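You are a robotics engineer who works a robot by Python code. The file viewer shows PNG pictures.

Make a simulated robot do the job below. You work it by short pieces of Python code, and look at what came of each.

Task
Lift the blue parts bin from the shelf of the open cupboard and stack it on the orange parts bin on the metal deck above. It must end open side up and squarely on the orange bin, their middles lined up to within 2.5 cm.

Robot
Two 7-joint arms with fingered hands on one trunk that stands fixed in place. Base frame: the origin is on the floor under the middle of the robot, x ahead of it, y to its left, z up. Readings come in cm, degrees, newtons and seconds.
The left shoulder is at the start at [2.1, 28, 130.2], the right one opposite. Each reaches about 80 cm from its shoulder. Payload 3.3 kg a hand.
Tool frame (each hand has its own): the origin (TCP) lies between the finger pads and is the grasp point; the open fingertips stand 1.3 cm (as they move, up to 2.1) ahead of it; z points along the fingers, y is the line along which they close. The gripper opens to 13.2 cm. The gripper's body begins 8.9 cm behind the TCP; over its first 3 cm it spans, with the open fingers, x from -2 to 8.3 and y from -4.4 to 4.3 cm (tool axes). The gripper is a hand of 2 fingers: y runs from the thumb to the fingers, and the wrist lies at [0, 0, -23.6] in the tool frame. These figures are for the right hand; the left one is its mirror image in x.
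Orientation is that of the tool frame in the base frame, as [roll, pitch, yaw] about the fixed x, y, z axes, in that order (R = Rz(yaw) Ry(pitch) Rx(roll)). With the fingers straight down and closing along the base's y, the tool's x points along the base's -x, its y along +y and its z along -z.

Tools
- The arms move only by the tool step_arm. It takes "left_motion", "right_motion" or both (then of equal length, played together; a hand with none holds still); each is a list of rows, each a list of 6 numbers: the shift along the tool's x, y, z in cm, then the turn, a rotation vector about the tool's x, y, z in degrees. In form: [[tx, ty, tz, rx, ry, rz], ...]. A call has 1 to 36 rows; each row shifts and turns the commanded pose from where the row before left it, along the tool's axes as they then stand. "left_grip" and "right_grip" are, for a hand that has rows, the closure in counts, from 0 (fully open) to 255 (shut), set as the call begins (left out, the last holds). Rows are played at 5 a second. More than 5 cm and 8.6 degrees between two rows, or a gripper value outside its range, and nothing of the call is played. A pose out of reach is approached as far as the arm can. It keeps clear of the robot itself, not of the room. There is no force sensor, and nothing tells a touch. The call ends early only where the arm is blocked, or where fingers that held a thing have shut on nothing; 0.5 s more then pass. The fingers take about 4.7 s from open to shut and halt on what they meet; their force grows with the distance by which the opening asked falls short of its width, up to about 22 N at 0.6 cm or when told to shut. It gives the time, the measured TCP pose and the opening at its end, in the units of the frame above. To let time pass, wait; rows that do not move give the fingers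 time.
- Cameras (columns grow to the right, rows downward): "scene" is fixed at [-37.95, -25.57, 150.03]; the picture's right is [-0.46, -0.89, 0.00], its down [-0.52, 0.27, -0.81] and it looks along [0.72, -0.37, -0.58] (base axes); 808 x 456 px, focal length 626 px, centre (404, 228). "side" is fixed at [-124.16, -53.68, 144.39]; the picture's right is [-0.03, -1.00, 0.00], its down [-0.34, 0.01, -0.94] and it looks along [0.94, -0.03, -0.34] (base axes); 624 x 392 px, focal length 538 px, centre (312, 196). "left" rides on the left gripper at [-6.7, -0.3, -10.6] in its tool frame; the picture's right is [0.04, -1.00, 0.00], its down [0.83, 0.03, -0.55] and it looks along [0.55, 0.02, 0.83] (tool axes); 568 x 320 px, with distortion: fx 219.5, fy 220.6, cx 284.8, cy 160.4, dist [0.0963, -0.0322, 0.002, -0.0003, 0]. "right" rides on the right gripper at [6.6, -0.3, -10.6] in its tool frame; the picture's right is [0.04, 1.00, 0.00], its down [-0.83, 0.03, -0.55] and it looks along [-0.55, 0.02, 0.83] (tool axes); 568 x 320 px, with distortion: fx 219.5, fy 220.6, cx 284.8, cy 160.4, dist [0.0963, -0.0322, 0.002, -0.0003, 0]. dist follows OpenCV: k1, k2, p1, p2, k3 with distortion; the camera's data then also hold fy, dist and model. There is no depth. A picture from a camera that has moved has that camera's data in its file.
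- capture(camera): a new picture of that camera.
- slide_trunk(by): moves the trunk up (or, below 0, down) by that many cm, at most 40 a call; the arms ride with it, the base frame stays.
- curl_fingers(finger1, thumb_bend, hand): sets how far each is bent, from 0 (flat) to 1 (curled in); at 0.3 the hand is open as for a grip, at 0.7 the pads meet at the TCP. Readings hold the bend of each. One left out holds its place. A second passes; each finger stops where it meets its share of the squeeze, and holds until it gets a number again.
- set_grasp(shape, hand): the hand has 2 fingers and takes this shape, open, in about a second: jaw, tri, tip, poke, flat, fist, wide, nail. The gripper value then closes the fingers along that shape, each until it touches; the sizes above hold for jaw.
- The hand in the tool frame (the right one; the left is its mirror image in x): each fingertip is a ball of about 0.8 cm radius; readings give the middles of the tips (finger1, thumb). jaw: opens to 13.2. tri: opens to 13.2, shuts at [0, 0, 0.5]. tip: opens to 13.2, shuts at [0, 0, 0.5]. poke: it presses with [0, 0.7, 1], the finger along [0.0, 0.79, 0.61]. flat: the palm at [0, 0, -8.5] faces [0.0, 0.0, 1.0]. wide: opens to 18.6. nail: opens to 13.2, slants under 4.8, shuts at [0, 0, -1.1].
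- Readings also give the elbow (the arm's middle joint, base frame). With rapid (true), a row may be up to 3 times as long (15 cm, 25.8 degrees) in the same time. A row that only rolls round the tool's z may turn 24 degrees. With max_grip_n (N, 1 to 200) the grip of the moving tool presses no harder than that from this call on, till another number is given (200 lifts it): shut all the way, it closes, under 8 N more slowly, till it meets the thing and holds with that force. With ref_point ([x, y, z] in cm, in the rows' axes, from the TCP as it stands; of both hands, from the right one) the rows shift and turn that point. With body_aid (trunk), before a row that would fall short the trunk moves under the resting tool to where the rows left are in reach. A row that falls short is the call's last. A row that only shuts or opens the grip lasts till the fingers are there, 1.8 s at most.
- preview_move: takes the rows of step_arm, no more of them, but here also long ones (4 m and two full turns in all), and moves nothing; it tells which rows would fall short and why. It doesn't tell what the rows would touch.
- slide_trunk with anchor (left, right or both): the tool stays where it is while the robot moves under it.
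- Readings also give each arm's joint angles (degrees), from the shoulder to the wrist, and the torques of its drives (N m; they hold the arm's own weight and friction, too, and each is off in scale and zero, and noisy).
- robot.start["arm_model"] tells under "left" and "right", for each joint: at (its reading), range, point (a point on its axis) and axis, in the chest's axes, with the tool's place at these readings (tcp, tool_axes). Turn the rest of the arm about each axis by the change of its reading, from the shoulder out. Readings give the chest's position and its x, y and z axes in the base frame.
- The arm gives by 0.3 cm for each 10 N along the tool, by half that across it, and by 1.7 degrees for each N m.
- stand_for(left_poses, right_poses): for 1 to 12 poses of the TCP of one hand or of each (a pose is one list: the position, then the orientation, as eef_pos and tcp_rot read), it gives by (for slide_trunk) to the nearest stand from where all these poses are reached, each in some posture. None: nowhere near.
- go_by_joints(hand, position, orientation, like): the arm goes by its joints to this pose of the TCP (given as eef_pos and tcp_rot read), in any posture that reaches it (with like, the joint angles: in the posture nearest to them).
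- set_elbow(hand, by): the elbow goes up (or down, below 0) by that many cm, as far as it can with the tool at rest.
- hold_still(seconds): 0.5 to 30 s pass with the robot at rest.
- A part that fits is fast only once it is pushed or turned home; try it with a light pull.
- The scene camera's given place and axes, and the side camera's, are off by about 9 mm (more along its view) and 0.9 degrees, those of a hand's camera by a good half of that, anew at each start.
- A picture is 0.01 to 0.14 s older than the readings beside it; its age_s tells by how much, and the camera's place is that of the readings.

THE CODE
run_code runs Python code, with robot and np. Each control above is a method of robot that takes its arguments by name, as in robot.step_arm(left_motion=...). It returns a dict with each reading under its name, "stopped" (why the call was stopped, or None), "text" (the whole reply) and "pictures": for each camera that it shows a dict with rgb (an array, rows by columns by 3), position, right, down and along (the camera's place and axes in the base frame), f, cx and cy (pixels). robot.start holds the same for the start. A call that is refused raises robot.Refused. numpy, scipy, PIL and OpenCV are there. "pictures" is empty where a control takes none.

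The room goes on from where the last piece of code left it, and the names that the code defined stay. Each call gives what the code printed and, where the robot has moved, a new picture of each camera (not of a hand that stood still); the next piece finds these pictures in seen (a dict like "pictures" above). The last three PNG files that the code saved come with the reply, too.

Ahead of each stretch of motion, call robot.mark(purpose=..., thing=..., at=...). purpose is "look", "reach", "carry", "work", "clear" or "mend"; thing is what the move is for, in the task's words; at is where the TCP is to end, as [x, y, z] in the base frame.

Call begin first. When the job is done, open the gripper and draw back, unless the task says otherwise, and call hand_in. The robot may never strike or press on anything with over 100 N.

Request:
begin()

```text
The code runs in /workdir/runs/start0.
t: 0.0
left_eef_pos: [55.55, 27.92, 104.99]
left_tcp_rot: [179.9, -0.1, 180.0]
left_finger_gap: 13.19
left_shape: jaw
left_bend: [0.3, 0.3]
left_fingertips: [[-0.07, 7.37, 0.53], [0.04, -7.5, 0.44]]
left_joint angles: [64.5, 0.3, -2.6, 50.7, 5.9, -114.8, 85.4]
left_joint torques: [15.24, 1.01, 1.45, 5.83, 0.47, 0.38, -0.29]
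left_elbow: [29.56, 27.91, 119.98]
right_eef_pos: [29.55, -43.58, 110.25]
right_tcp_rot: [180.0, 0.0, 180.0]
right_finger_gap: 13.19
right_shape: jaw
right_bend: [0.3, 0.3]
right_fingertips: [[-0.02, 7.43, 0.48], [0.0, -7.41, 0.48]]
right_joint angles: [-18.9, 124.6, 19.9, 121.9, -69.0, 25.4, 48.6]
right_joint torques: [5.21, 10.42, 5.77, -1.86, 0.0, 0.04, 0.12]
right_elbow: [10.72, -51.4, 145.78]
trunk travel left (down, up): [-58.4, 17.7]
chest position: [0.63, -0.24, 130.14]
chest axes: [[0.9999, 0.0002, -0.0102], [-0.0002, 1.0, 0.0012], [0.0102, -0.0012, 0.9999]]
at 0 s; pictures: scene, right, left, side
```

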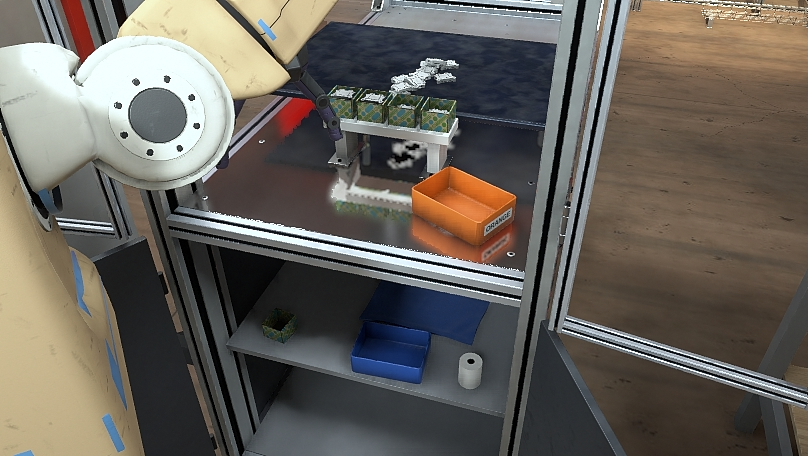

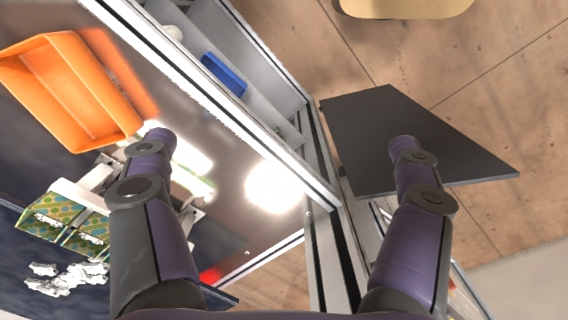

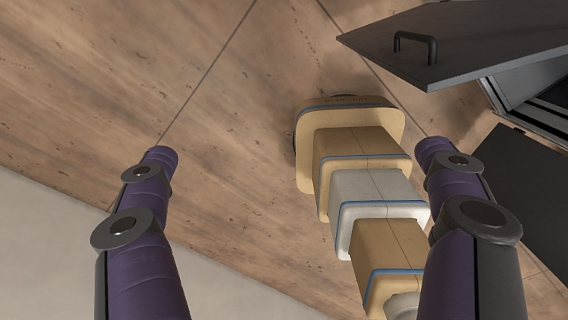

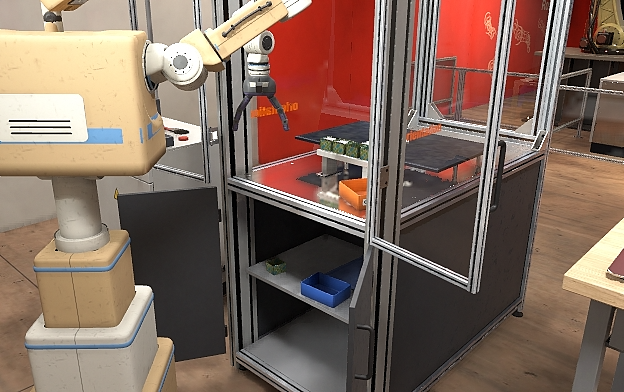

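```python
import numpy as np, cv2, json
from PIL import Image
S=robot.start
for k,v in S.items():
    if k not in('pictures','text'): print(k, v)
P0=S['pictures']
for k,p in P0.items():
    print(k,{a:(b if a!='rgb' else b.shape) for a,b in p.items()})
def crop(p,box,s,name):
    im=p['rgb'] if isinstance(p,dict) else p
    x0,y0,x1,y1=box
    c=cv2.resize(im[y0:y1,x0:x1],None,fx=s,fy=s,interpolation=cv2.INTER_CUBIC)
    Image.fromarray(c).save(name)
crop(P0['scene'],(320,140,560,290),5,'a.png')
crop(P0['scene'],(220,250,540,440),4,'b.png')
crop(P0['side'],(220,120,420,330),5,'c.png')
```

```text
stopped None
t 0.0
left_eef_pos [55.55, 27.92, 104.99]
left_tcp_rot [179.9, -0.1, 180.0]
left_finger_gap 13.19
left_shape jaw
left_bend [0.3, 0.3]
left_fingertips [[-0.07, 7.37, 0.53], [0.04, -7.5, 0.44]]
left_joint angles [64.5, 0.3, -2.6, 50.7, 5.9, -114.8, 85.4]
left_joint torques [15.24, 1.01, 1.45, 5.83, 0.47, 0.38, -0.29]
left_elbow [29.56, 27.91, 119.98]
right_eef_pos [29.55, -43.58, 110.25]
right_tcp_rot [180.0, 0.0, 180.0]
right_finger_gap 13.19
right_shape jaw
right_bend [0.3, 0.3]
right_fingertips [[-0.02, 7.43, 0.48], [0.0, -7.41, 0.48]]
right_joint angles [-18.9, 124.6, 19.9, 121.9, -69.0, 25.4, 48.6]
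right_joint torques [5.21, 10.42, 5.77, -1.86, 0.0, 0.04, 0.12]
right_elbow [10.72, -51.4, 145.78]
trunk travel left (down, up) [-58.4, 17.7]
chest position [0.63, -0.24, 130.14]
chest axes [[0.9999, 0.0002, -0.0102], [-0.0002, 1.0, 0.0012], [0.0102, -0.0012, 0.9999]]
arm_model {'left': {'at': [64.52, 0.34, -2.61, 50.74, 5.95, -114.84, 85.44], 'range': [[-66.0, 170.0], [-23.0, 147.0], [-147.0, 147.0], [2.0, 144.0], [-84.0, 84.0], [-115.0, 115.0], [-172.0, 172.0]], 'point': [[1.52, 21.57, 0.07], [1.52, 28.18, 0.06], [9.42, 28.23, -3.67], [29.06, 28.21, -9.81], [48.15, 27.68, -3.87], [54.51, 28.2, -0.81], [54.58, 28.19, -6.31]], 'axis': [[0.0, -1.0, 0.0012], [0.4269, 0.0011, 0.9043], [-0.9043, -0.0054, 0.4269], [-0.0142, -0.999, -0.0426], [-0.4302, -0.0323, 0.9022], [0.0794, -0.9968, 0.0021], [-0.0127, 0.0011, 0.9999]], 'slides': [False, False, False, False, False, False, False], 'tcp': [54.81, 28.17, -24.45], 'tool_axes': [[-0.9999, 0.0001, -0.0127], [0.0001, 1.0, -0.0011], [0.0127, -0.0011, -0.9999]]}, 'right': {'at': [-18.9, 124.55, 19.89, 121.86, -69.03, 25.36, 48.6], 'range': [[-66.0, 170.0], [-23.0, 147.0], [-147.0, 147.0], [2.0, 144.0], [-84.0, 84.0], [-115.0, 115.0], [-172.0, 172.0]], 'point': [[1.52, -21.26, 0.12], [1.52, -27.87, 0.13], [3.1, -35.06, 4.83], [9.58, -51.28, 15.7], [26.08, -41.13, 10.7], [28.44, -43.15, 4.34], [28.51, -43.15, -1.16]], 'axis': [[0.0, -1.0, 0.0012], [-0.9473, 0.0004, 0.3205], [0.1817, -0.823, 0.5382], [-0.074, 0.5343, 0.842], [0.6719, -0.5972, 0.438], [0.6616, 0.7498, 0.0074], [0.013, -0.0017, -0.9999]], 'slides': [False, False, False, False, False, False, False], 'tcp': [28.74, -43.19, -19.29], 'tool_axes': [[-0.9999, 0.0004, -0.013], [0.0004, 1.0, -0.0017], [0.013, -0.0017, -0.9999]]}}
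scene {'position': array([-37.95, -25.57, 150.03]), 'right': array([-0.4592, -0.8883,  0.    ]), 'down': array([-0.5168,  0.2672, -0.8133]), 'along': array([ 0.7225, -0.3735, -0.5818]), 'f': 626.4, 'cx': 404.0, 'cy': 228.0, 'age_s': 0.045, 'rgb': (456, 808, 3)}
right {'position': array([ 22.97, -43.8 , 120.73]), 'right': array([-4.110e-02,  9.992e-01,  2.000e-04]), 'down': array([0.8333, 0.0342, 0.5517]), 'along': array([ 0.5513,  0.0228, -0.834 ]), 'f': 219.5, 'cx': 284.8, 'cy': 160.4, 'fy': 220.6, 'dist': array([ 0.0963, -0.0322,  0.002 , -0.0003,  0.    ]), 'model': 'radial', 'age_s': 0.03, 'rgb': (320, 568, 3)}
left {'position': array([ 62.25,  27.67, 115.58]), 'right': array([-0.0409, -0.9992, -0.0014]), 'down': array([-0.8318,  0.0334,  0.554 ]), 'along': array([-0.5535,  0.0239, -0.8325]), 'f': 219.5, 'cx': 284.8, 'cy': 160.4, 'fy': 220.6, 'dist': array([ 0.0963, -0.0322,  0.002 , -0.0003,  0.    ]), 'model': 'radial', 'age_s': 0.028, 'rgb': (320, 568, 3)}
side {'position': array([-124.16,  -53.68,  144.39]), 'right': array([-0.0339, -0.9994,  0.    ]), 'down': array([-0.341 ,  0.0116, -0.94  ]), 'along': array([ 0.9395, -0.0319, -0.3412]), 'f': 538.5, 'cx': 312.0, 'cy': 196.0, 'age_s': 0.038, 'rgb': (392, 624, 3)}
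at 0 s; pictures: a.png, b.png, c.png
```

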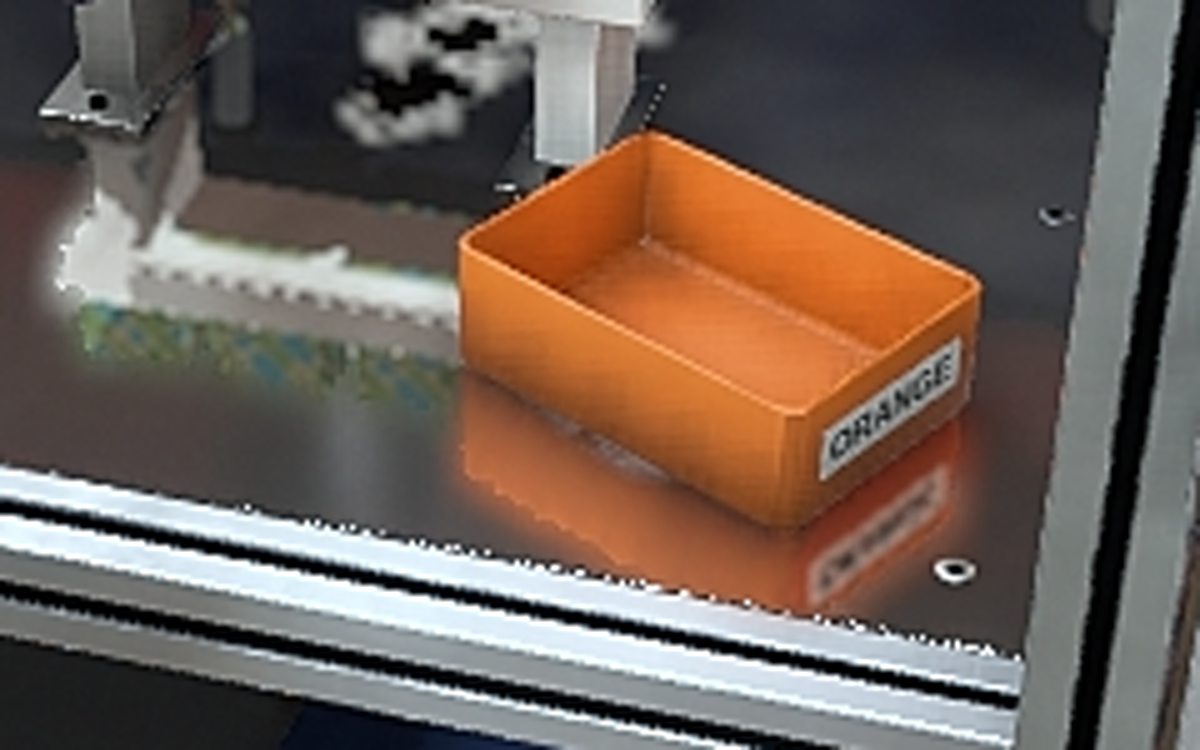

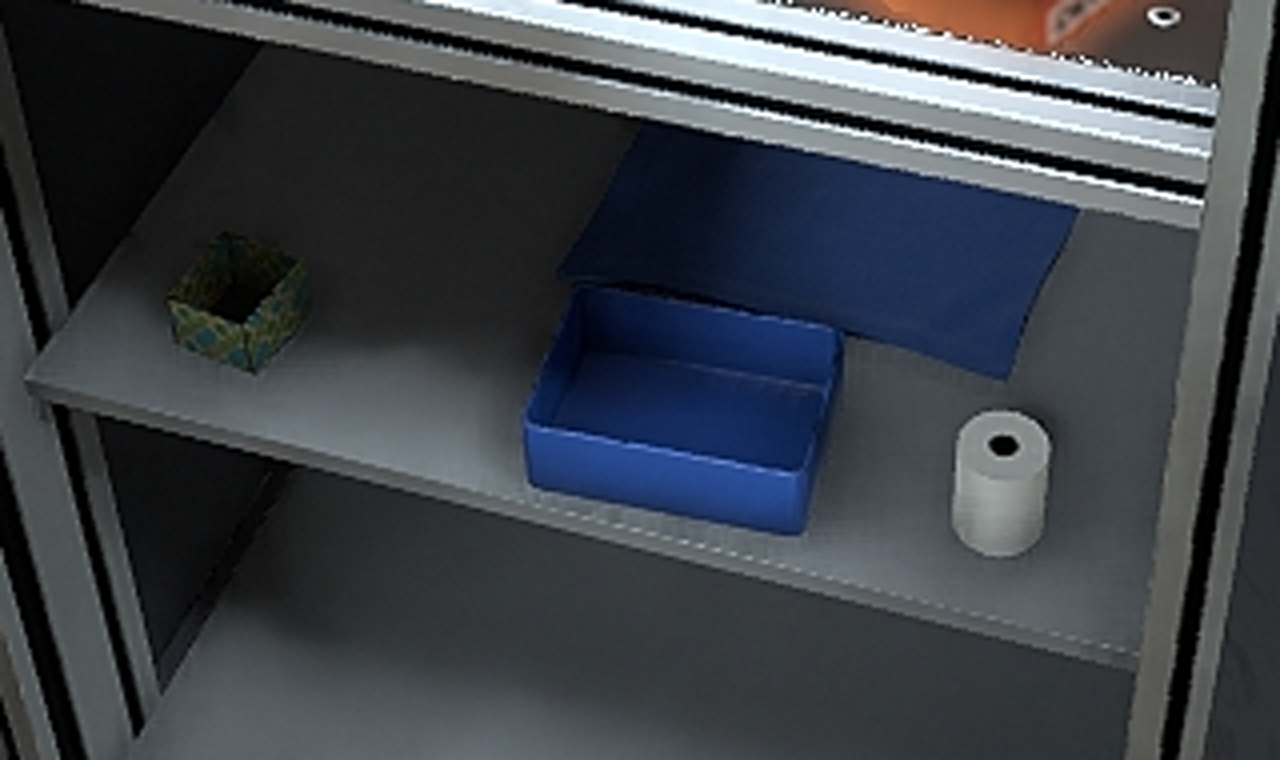

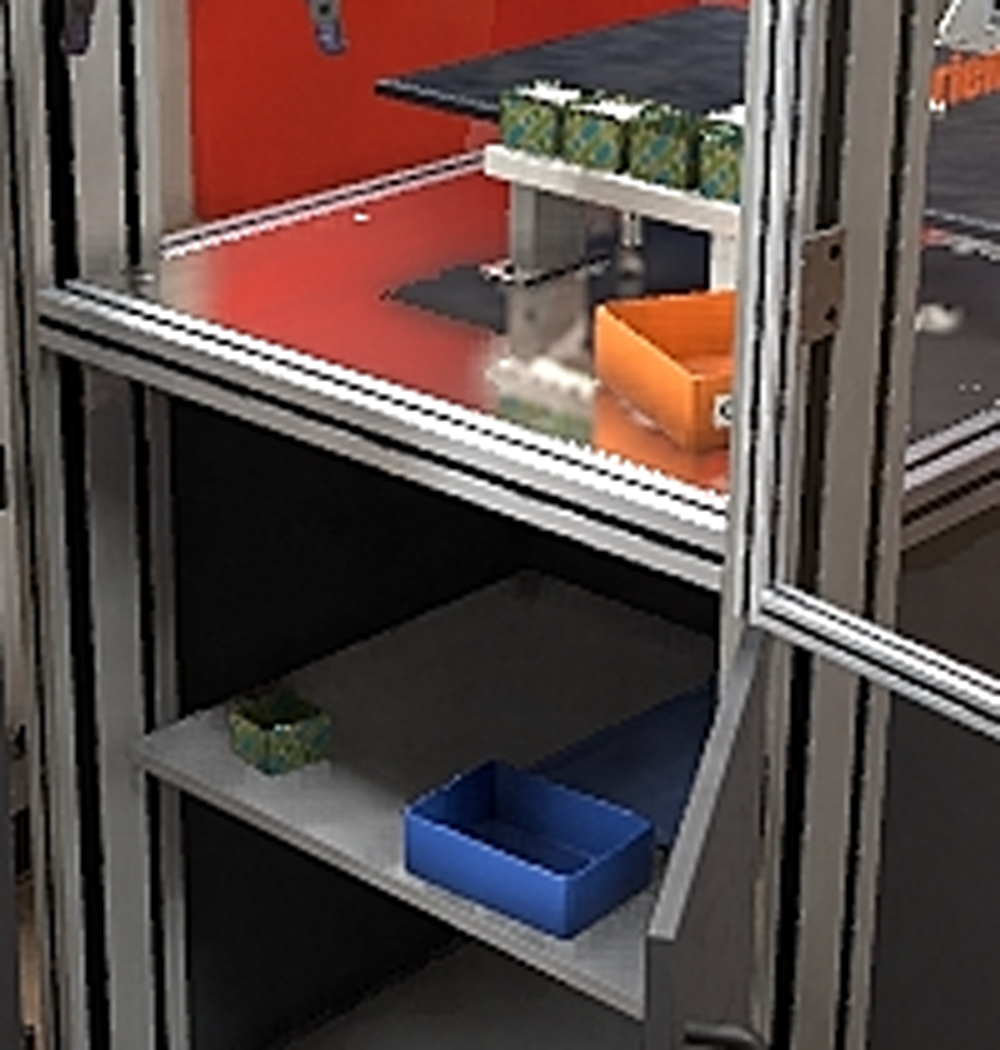

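```python
def cap(cam,n=1):
    ps=[robot.capture(camera=cam)['pictures'][cam] for _ in range(n)]
    p=dict(ps[-1]); p['rgb']=np.mean([q['rgb'].astype(float) for q in ps],0).round().astype(np.uint8)
    return p
A={c:cap(c,5) for c in('scene','side','right','left')}
crop(A['right'],(0,0,300,200),4,'a.png')
crop(A['right'],(150,0,400,200),5,'b.png')
crop(A['side'],(0,0,624,392),2,'c.png')
```

```text
at 0 s; pictures: a.png, b.png, c.png
```

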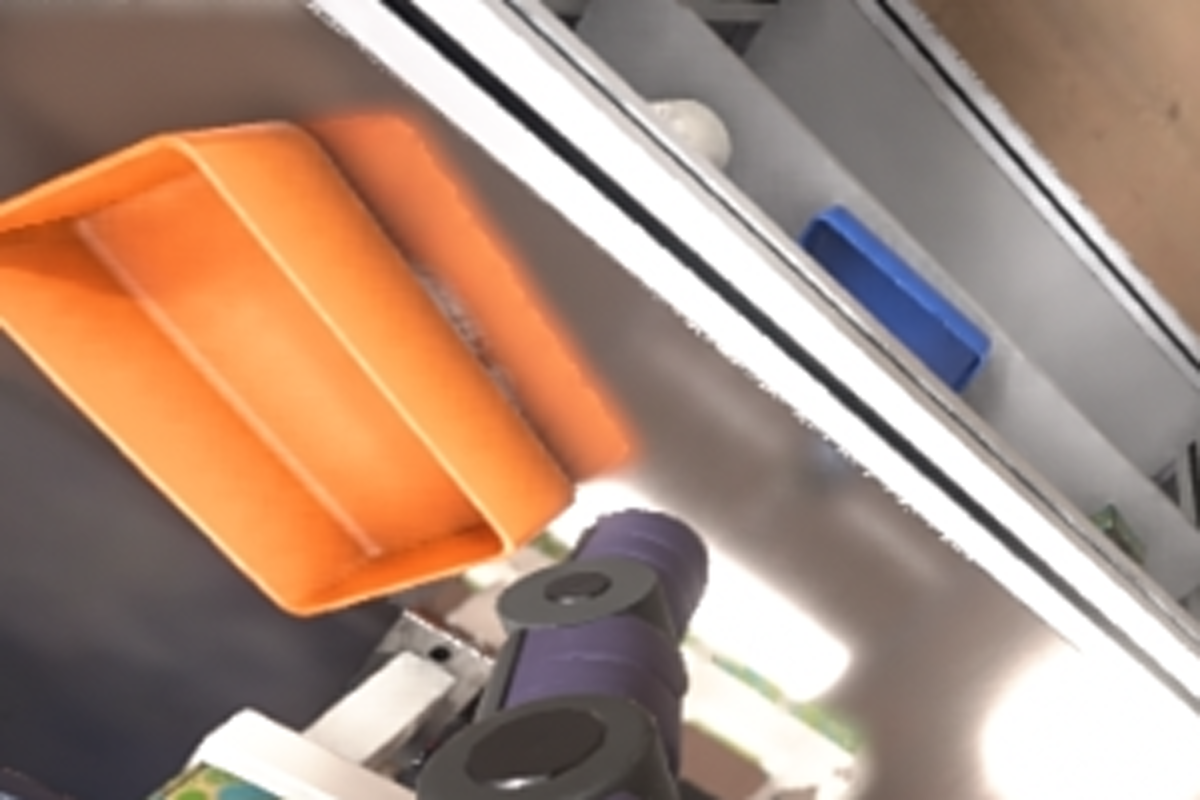

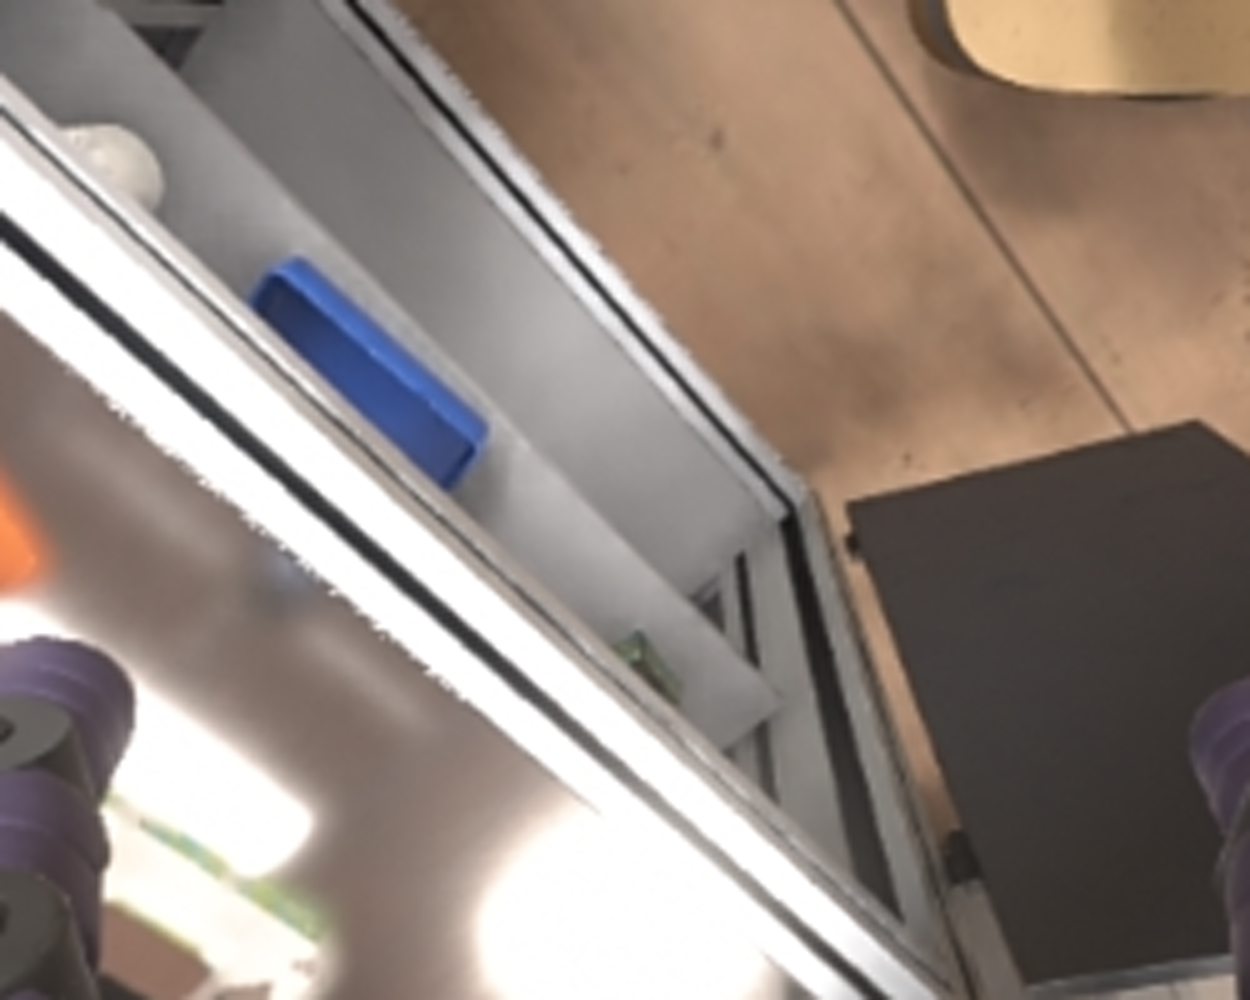

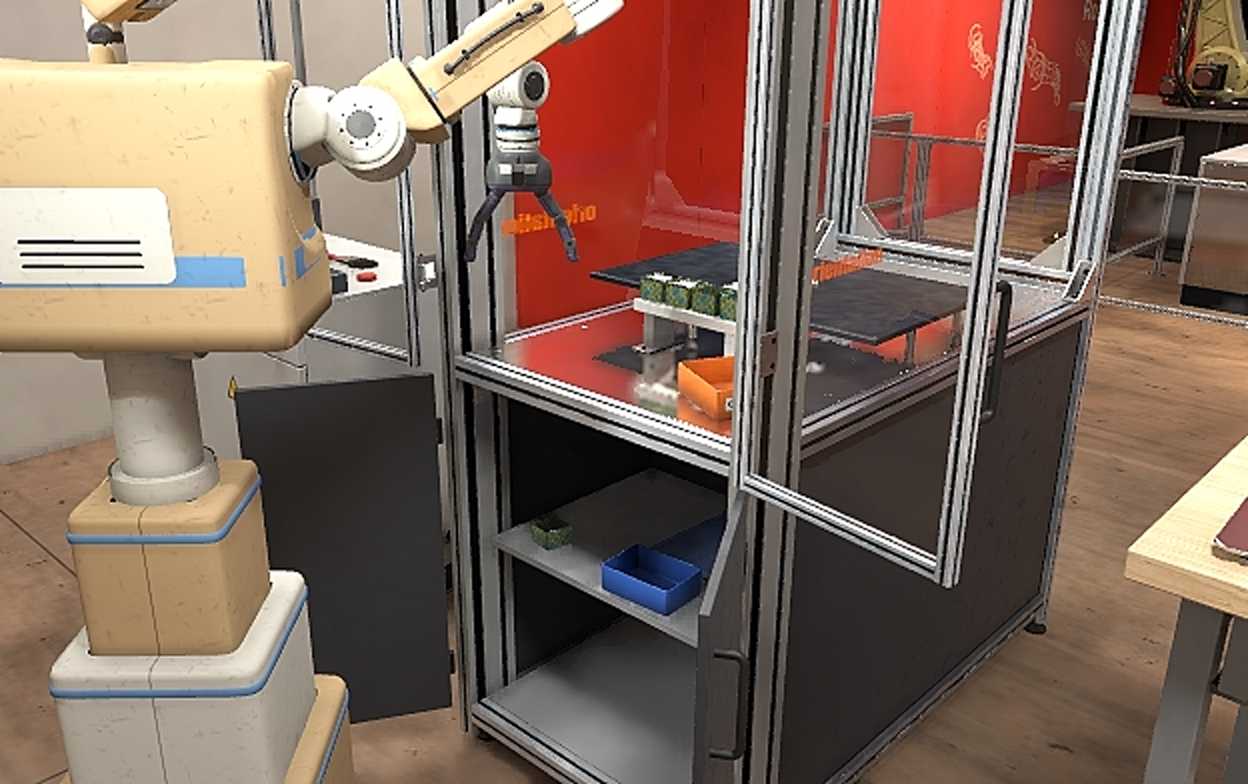

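```python
from scipy.spatial.transform import Rotation as Rot
from scipy.optimize import least_squares
np.set_printoptions(precision=2,suppress=True,linewidth=160)
def K_(p): return np.array([[p['f'],0,p['cx']],[0,p.get('fy',p['f']),p['cy']],[0,0,1.]])
def D_(p): return np.array(p.get('dist',np.zeros(5)),float)
def R_(p): return np.array([p['right'],p['down'],p['along']],float)
def ray(p,uv):
    n=cv2.undistortPointsIter(np.array([[uv]],float),K_(p),D_(p),None,None,(3,100,1e-9))[0,0]
    d=R_(p).T@np.array([n[0],n[1],1]); return np.array(p['position'],float),d/np.linalg.norm(d)
def proj(p,X):
    X=np.atleast_2d(np.array(X,float)); c=(X-p['position'])@R_(p).T
    x=c[:,0]/c[:,2];y=c[:,1]/c[:,2];k1,k2,p1,p2,k3=D_(p);r=x*x+y*y
    g=1+k1*r+k2*r*r+k3*r**3
    xd=x*g+2*p1*x*y+p2*(r+2*x*x); yd=y*g+p1*(r+2*y*y)+2*p2*x*y
    return np.c_[xd*p['f']+p['cx'],yd*p.get('fy',p['f'])+p['cy']]
def tri(obs):
    M=np.zeros((3,3));b=np.zeros(3)
    for p,uv in obs:
        o,d=ray(p,uv);N=np.eye(3)-np.outer(d,d);M+=N;b+=N@o
    X=np.linalg.solve(M,b)
    return X,[ (proj(p,X)[0]-uv).round(1) for p,uv in obs]
def onz(p,uv,z):
    o,d=ray(p,uv);return o+d*(z-o[2])/d[2]
def px(box,s,x,y): return np.array([box[0]+(x+.5)/s-.5,box[1]+(y+.5)/s-.5])
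sa=lambda x,y:px((320,140),5,x,y); sb=lambda x,y:px((220,250),4,x,y); sc=lambda x,y:px((220,120),5,x,y)
ra=lambda x,y:px((0,0),4,x,y); rb=lambda x,y:px((150,0),5,x,y)
pts={
'o_FL':{'scene':sa(460,243),'side':sc(596,306),'right':ra(507,552)},
'o_FR':{'scene':sa(793,413),'side':sc(692,379),'right':ra(175,138)},
'o_BL':{'scene':sa(648,129),'right':ra(298,614)},
'o_FLb':{'scene':sa(463,365),'side':sc(597,377),'right':ra(574,490)},
'o_FRb':{'scene':sa(786,529),'side':sc(692,452),'right':ra(295,122)},
'b_FL':{'scene':sb(526,421),'side':sc(405,814),'right':rb(473,449)},
'b_FR':{'scene':sb(800,474),'side':sc(567,879),'right':rb(276,274)},
'b_BL':{'scene':sb(580,286),'side':sc(494,760)},
'b_BR':{'scene':sb(841,330),'side':sc(653,821)},
'b_FLb':{'scene':sb(530,485),'side':sc(406,873),'right':rb(488,428)},
'b_FRb':{'scene':sb(800,535),'side':sc(565,938),'right':rb(301,256)},
'shelfL':{'scene':sb(25,377),'side':sc(135,745),'right':rb(783,703)},
}
for k,o in pts.items():
    print(k,*tri([(A[c],uv) for c,uv in o.items()]))
crop(A['scene'],(0,0,808,456),2,'a.png')
crop(A['right'],(0,0,568,320),2.5,'b.png')
crop(A['left'],(0,0,568,320),2.5,'c.png')
```

```text
o_FL [ 41.   -67.86  90.97] [array([ 0.1, 16. ]), array([-0.2, -4.2]), array([-7.4,  8.1])]
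o_FR [ 27.73 -72.61  90.72] [array([-1.1, 16.7]), array([-0.1, -4.6]), array([-10.9,   8.2])]
o_BL [ 41.39 -73.96  94.69] [array([-7. , 10.7]), array([-20.8,   7.3])]
o_FLb [ 40.57 -67.84  86.23] [array([ 0.3, 15.5]), array([-0.6, -4.1]), array([-6.8,  7.2])]
o_FRb [ 27.68 -72.7   86.07] [array([-1. , 16.4]), array([-0.3, -4.7]), array([-9.4,  7.3])]
b_FL [ 43.71 -55.77  53.15] [array([ 0.1, 14.2]), array([ 1.1, -5.2]), array([-1.5,  3.7])]
b_FR [ 34.83 -66.41  52.75] [array([-1.3, 13.9]), array([ 0.8, -4.9]), array([-3. ,  3.6])]
b_BL [ 57.36 -63.64  49.26] [array([-4.6,  6.5]), array([ 3.7, -3. ])]
b_BR [ 46.86 -74.64  49.87] [array([-4.8,  7.3]), array([ 3.9, -3.6])]
b_FLb [ 43.75 -55.7   48.36] [array([-0.2, 14. ]), array([ 0.8, -5. ]), array([-2. ,  3.5])]
b_FRb [ 34.54 -66.28  48.42] [array([-1.4, 14.2]), array([ 0.7, -5. ]), array([-3.2,  3.5])]
shelfL [ 62.66 -34.76  48.89] [array([ 1.6, 13.2]), array([-0.1, -4.4]), array([-1.6,  3.4])]
at 0 s; pictures: a.png, b.png, c.png
```

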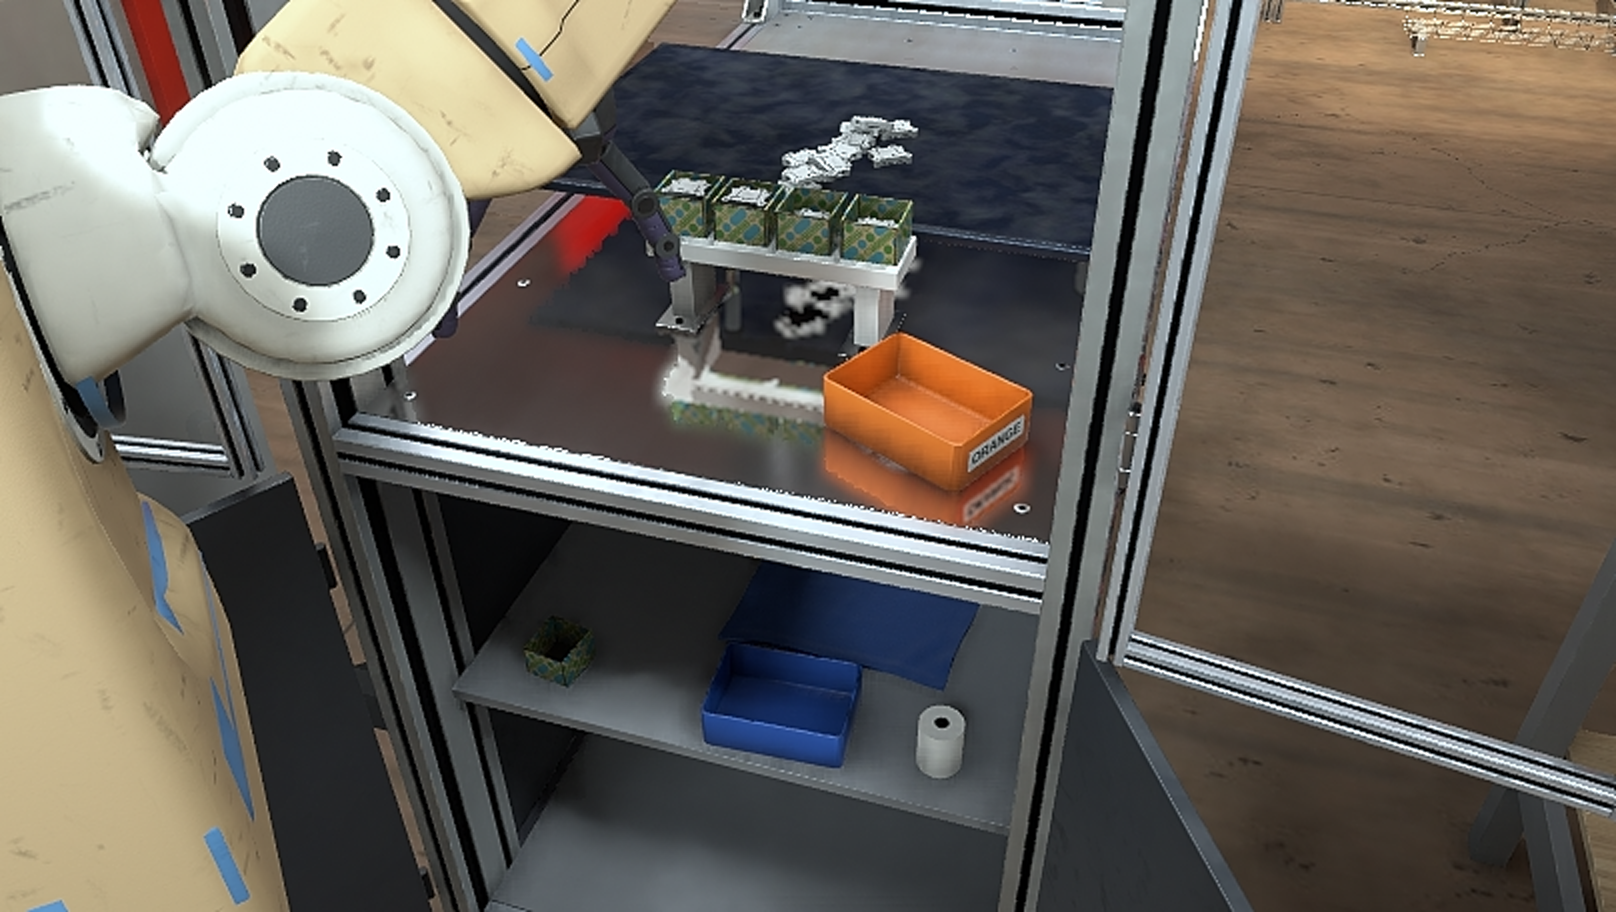

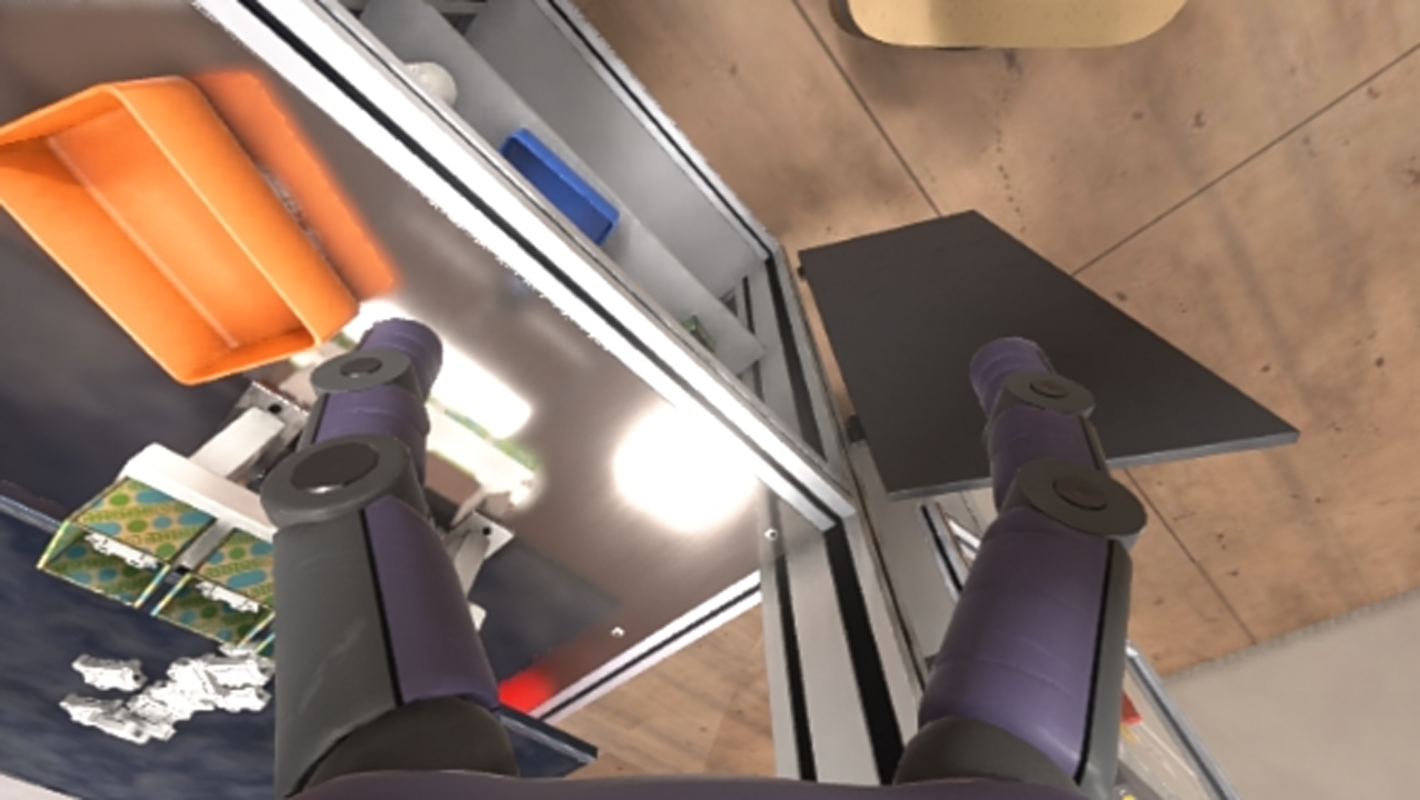

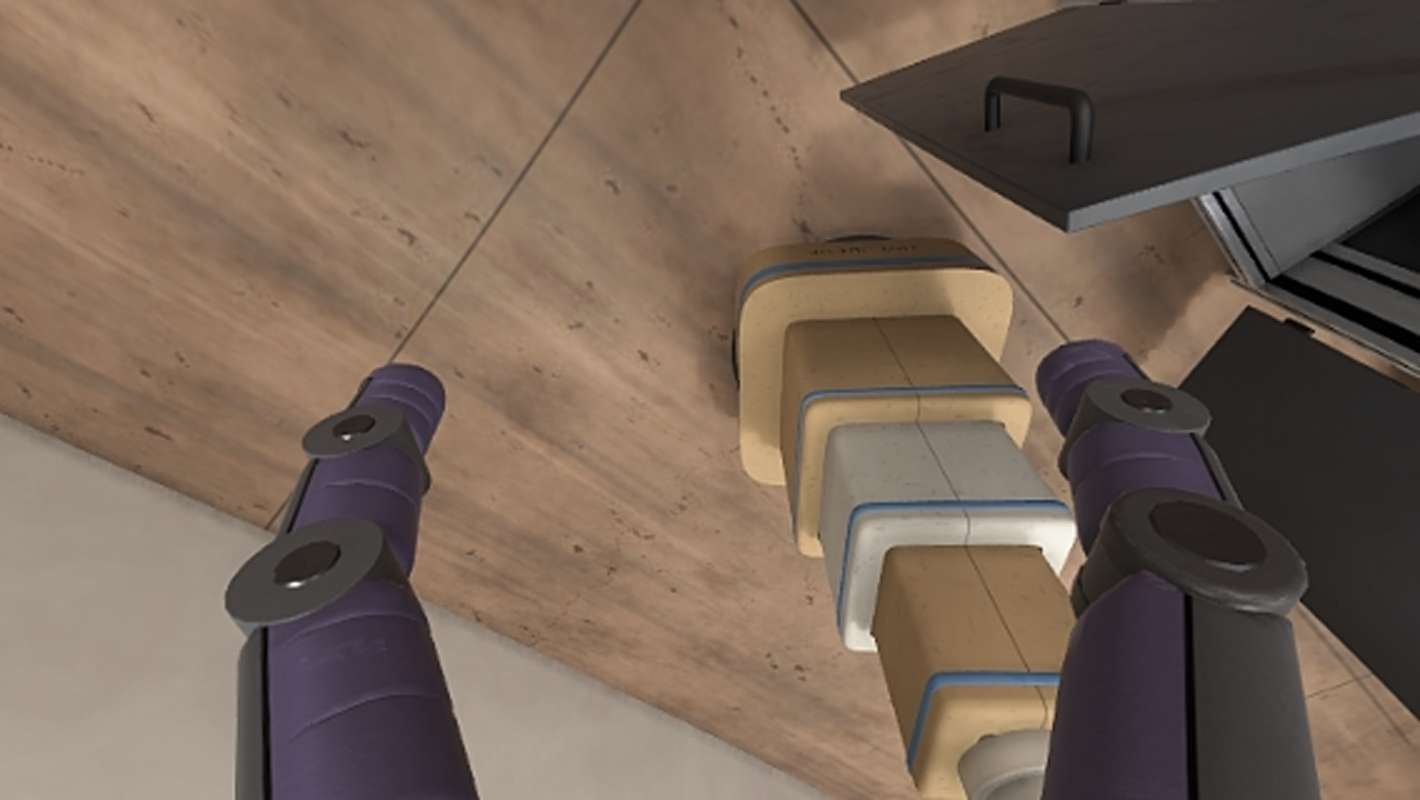

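```python
def Rt(r,h='right'): return Rot.from_euler('xyz',r[h+'_tcp_rot'],degrees=True).as_matrix(),np.array(r[h+'_eef_pos'],float)
R0,t0=Rt(S)
tips0=np.array(S['right_fingertips'])@R0.T+t0
def cropm(p,box,s,name,pts=(),lines=(),gam=1.0):
    im=p['rgb']; x0,y0,x1,y1=box
    c=cv2.resize(im[y0:y1,x0:x1],None,fx=s,fy=s,interpolation=cv2.INTER_CUBIC)
    c=(255*(c/255.)**gam).astype(np.uint8)
    f=lambda X:((proj(p,X)-[x0,y0]+.5)*s-.5)
    for X in pts:
        u=f(X)[0]; cv2.drawMarker(c,(int(round(u[0])),int(round(u[1]))),(0,255,0),cv2.MARKER_CROSS,12,1)
    for L in lines:
        L=np.array(L,float); Q=np.vstack([np.linspace(L[i],L[i+1],12) for i in range(len(L)-1)])
        Q=Q[((Q-p['position'])@p['along'])/np.linalg.norm(Q-p['position'],axis=1)>0.5]
        if len(Q)>1: cv2.polylines(c,[(f(Q)*16).round().astype(np.int32)],False,(0,255,0),1,cv2.LINE_AA,4)
    if name: Image.fromarray(c).save(name)
    return c
cropm(A['scene'],(160,90,360,240),6,'a.png',tips0,gam=.6)
cropm(A['side'],(215,80,335,200),8,'b.png',tips0,gam=.7)
cropm(A['right'],(100,100,460,260),4,'c.png',tips0)
```

```text
at 0 s; pictures: a.png, b.png, c.png
```

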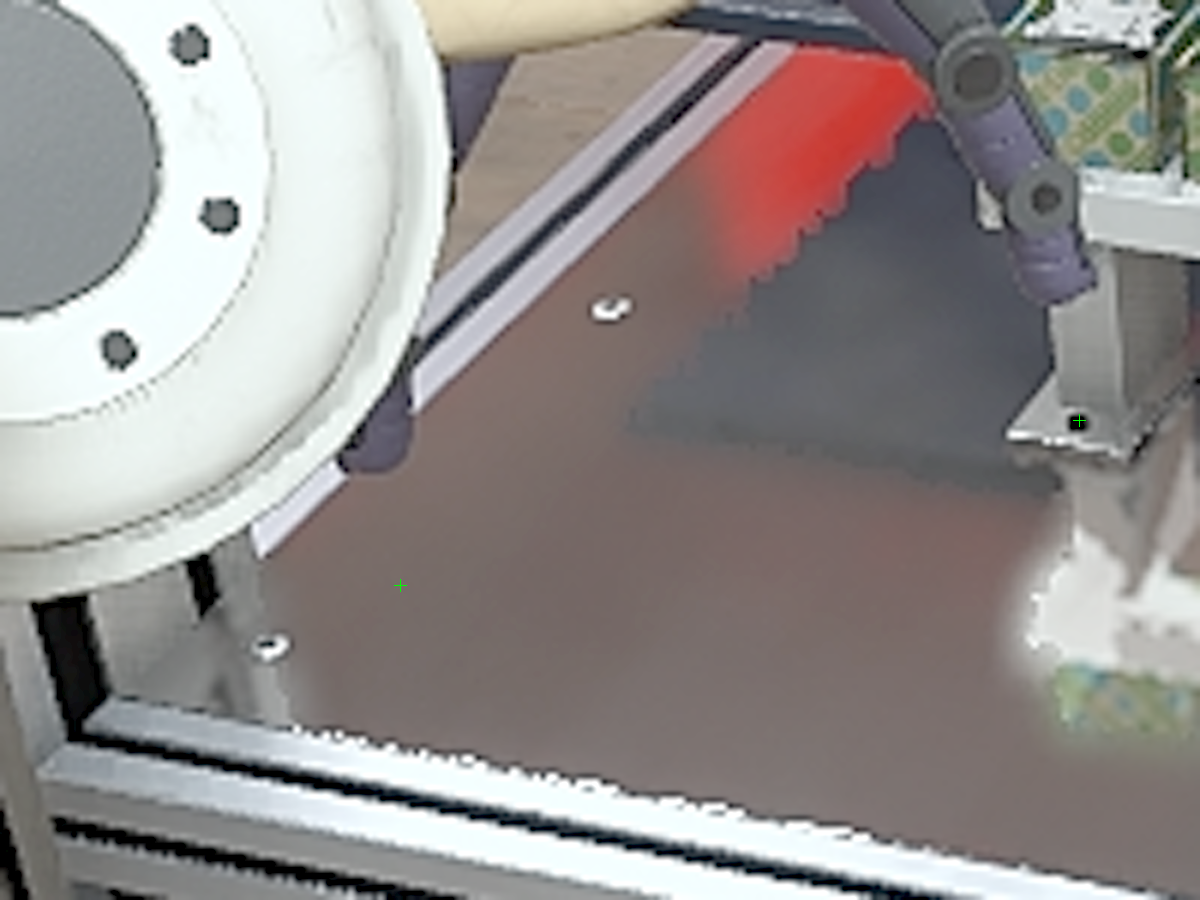

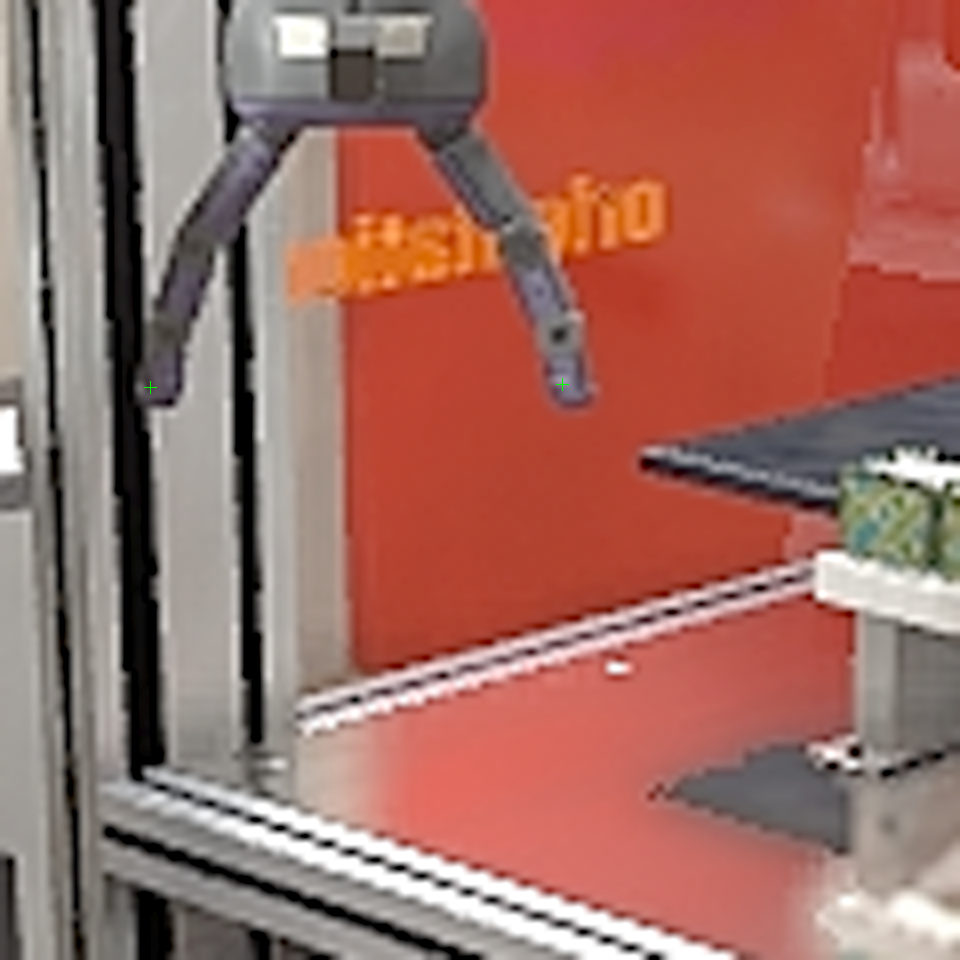

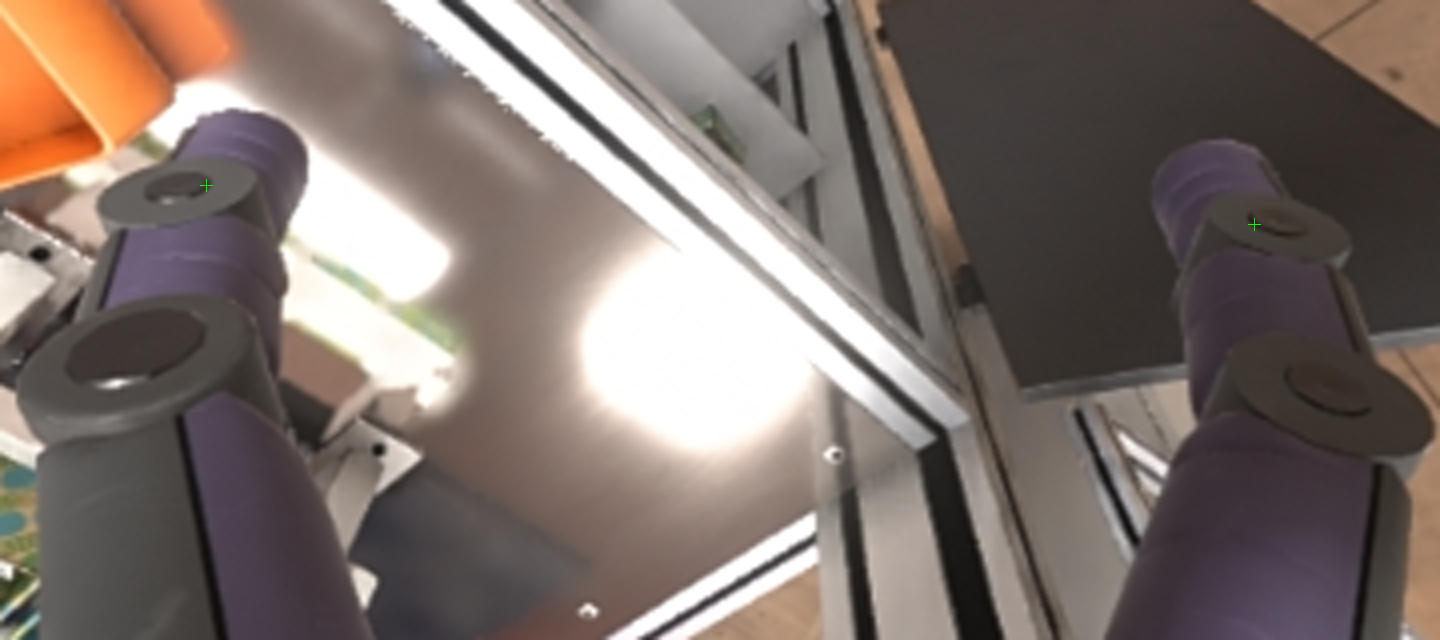

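```python
s2=lambda x,y:px((160,90),6,x,y); d2=lambda x,y:px((215,80),8,x,y); r2=lambda x,y:px((100,100),4,x,y)
sf=lambda x,y:px((0,0),2,x,y); rf=lambda x,y:px((0,0),2.5,x,y)
pts.update({
'screw1':{'scene':s2(268,646),'side':d2(268,765),'right':r2(834,455)},
'screw2':{'scene':s2(611,308),'side':d2(617,667),'right':r2(588,611)},
'bolt':{'scene':s2(1078,421),'side':d2(853,750),'right':r2(379,450)},
'foot':{'scene':s2(1005,436),'side':d2(806,749),'right':r2(424,456)},
'railL':{'scene':s2(42,773),'side':d2(102,786),'right':r2(971,420)},
'plateL':{'side':d2(640,455),'right':rf(598,752)},
'doorTH':{'scene':sf(293,478),'side':sf(433,375),'right':r2(1022,388)},
'doorTF':{'side':sf(236,393),'right':rf(1299,430)},
'doorBH':{'side':sf(451,706),'right':rf(799,251)},
'rackFR':{'scene':sf(897,274),'right':rf(126,465)},
})
del pts['rackFR']
fixed=[('scene',tips0[0],s2(378,440),1.),('scene',tips0[1],s2(1057,272),1.),('side',tips0[0],d2(158,385),.7),('side',tips0[1],d2(569,385),.7),
 ('right',tips0[0],r2(1215,205),5.),('right',tips0[1],r2(240,175),5.)]
def adj(p,d):
    q=dict(p); Rm=R_(p)   # d in camera axes
    q['position']=np.array(p['position'])+Rm.T@d[:3]
    Rn=Rot.from_rotvec(np.radians(d[3:6])).as_matrix().T@Rm
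    q['right'],q['down'],q['along']=Rn; return q
cams=['scene','side','right']
names=list(pts)
X0=np.array([tri([(A[c],uv) for c,uv in pts[k].items()])[0] for k in names])
samez=[['o_FL','o_FR','o_BL'],['b_FL','b_FR','b_BL','b_BR'],['o_FLb','o_FRb','screw1','screw2'],['b_FLb','b_FRb','shelfL'],['doorTH','doorTF']]
vert=[('o_FL','o_FLb'),('o_FR','o_FRb'),('b_FL','b_FLb'),('b_FR','b_FRb'),('doorTH','doorBH')]
def res(x,show=False):
    C={c:adj(A[c],x[6*i:6*i+6]) for i,c in enumerate(cams)}
    X=dict(zip(names,x[18:].reshape(-1,3))); r=[]
    for i,c in enumerate(cams):
        k=.55 if c=='right' else 1
        r+=list(x[6*i:6*i+6]/(k*np.array([.7,.7,1.2,.8,.8,.8])))
    for k in names:
        e=[proj(C[c],X[k])[0]-uv for c,uv in pts[k].items()]
        r+=list(np.ravel(e)/.7)
        if show: print(k,X[k],np.ravel(e).round(1))
    for c,Xf,uv,sg in fixed:
        e=proj(C[c],Xf)[0]-uv; r+=list(e/sg)
        if show: print(c,e)
    for g in samez:
        z=np.array([X[k][2] for k in g]); r+=list((z-z.mean())/.15)
    for a,b in vert: r+=list((X[a]-X[b])[:2]/.3)
    return np.array(r)
sol=least_squares(res,np.r_[np.zeros(18),X0.ravel()],loss='soft_l1',f_scale=2)
res(sol.x,True); print(sol.x[:18].reshape(3,6))
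DC={c:sol.x[6*i:6*i+6] for i,c in enumerate(cams)}
C={c:adj(A[c],DC[c]) for c in cams}
X=dict(zip(names,sol.x[18:].reshape(-1,3)))
```

```text
o_FL [ 40.39 -67.88  90.02] [ 0.2 -0.2  0.3 -0.2  0.4 -0.5]
o_FR [ 26.82 -72.5   89.96] [ 0.2  0.2 -0.  -0.4  0.   0.1]
o_BL [ 43.76 -77.15  89.92] [-0.7  0.5 -0.6  0.2]
o_FLb [ 40.09 -67.86  85.12] [ 0.3 -0.2 -0.2  0.2  0.2  0.3]
o_FRb [ 26.79 -72.58  85.21] [ 0.2  0.6 -0.3 -0.2 -0.1  0.3]
b_FL [ 43.55 -55.63  51.38] [ 0.2  0.1  0.5 -0.4  1.   0. ]
b_FR [ 34.19 -66.3   51.34] [-0.2 -0.5  0.1  0.1  0.1 -0.7]
b_BL [ 51.   -62.03  51.4 ] [-0.  -0.1  0.   0.2]
b_BR [ 41.58 -72.84  51.42] [-0.2 -0.1  0.2  0.4]
b_FLb [ 43.56 -55.56  46.55] [ 0.2 -0.1  0.2 -0.2  0.4 -0.1]
b_FRb [ 34.13 -66.29  46.61] [-0.3 -0.1  0.2  0.6 -0.2  0.1]
shelfL [ 63.38 -34.28  46.54] [ 0.3 -0.1 -0.9 -0.2 -0.1 -0. ]
screw1 [ 61.97 -36.82  85.13] [ 0.1  0.1  0.6 -0.3  0.5  0.1]
screw2 [ 77.32 -52.26  85.14] [ 0.   0.  -0.1 -0.1 -0.   0. ]
bolt [ 61.53 -63.09  85.82] [-0.1  0.1  0.  -0.  -0.2  0. ]
foot [ 62.35 -60.86  85.49] [-0.1 -0.  -0.3  0.3 -0.3  0.1]
railL [ 58.67 -29.48  85.11] [-0.2 -0.2 -0.1  0.  -0.2 -0.3]
plateL [ 83.29 -53.18  93.99] [-0.7  0.5 -0.4  0.2]
doorTH [ 59.69 -25.34  81.35] [-0.2  0.3  0.2 -0.3  0.   0.1]
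doorTF [50.59  7.13 81.35] [-0.2 -0.4 -0.1 -0.1]
doorBH [ 59.67 -25.18  10.4 ] [ 0.2 -0.  -0.1 -0. ]
scene [-0.55 -0.23]
scene [ 0.51 -0.36]
side [0.1  0.24]
side [-0.04  0.26]
right [ 1.5  -0.88]
right [-0.06 -1.47]
[[ 0.24  1.24  0.61 -1.38 -0.01  0.47]
 [ 0.24 -0.14 -0.39 -0.01 -0.12 -0.45]
 [ 0.12  0.23 -0.84 -0.4  -0.37  0.21]]
at 0 s; pictures: none, as the robot has not moved
```

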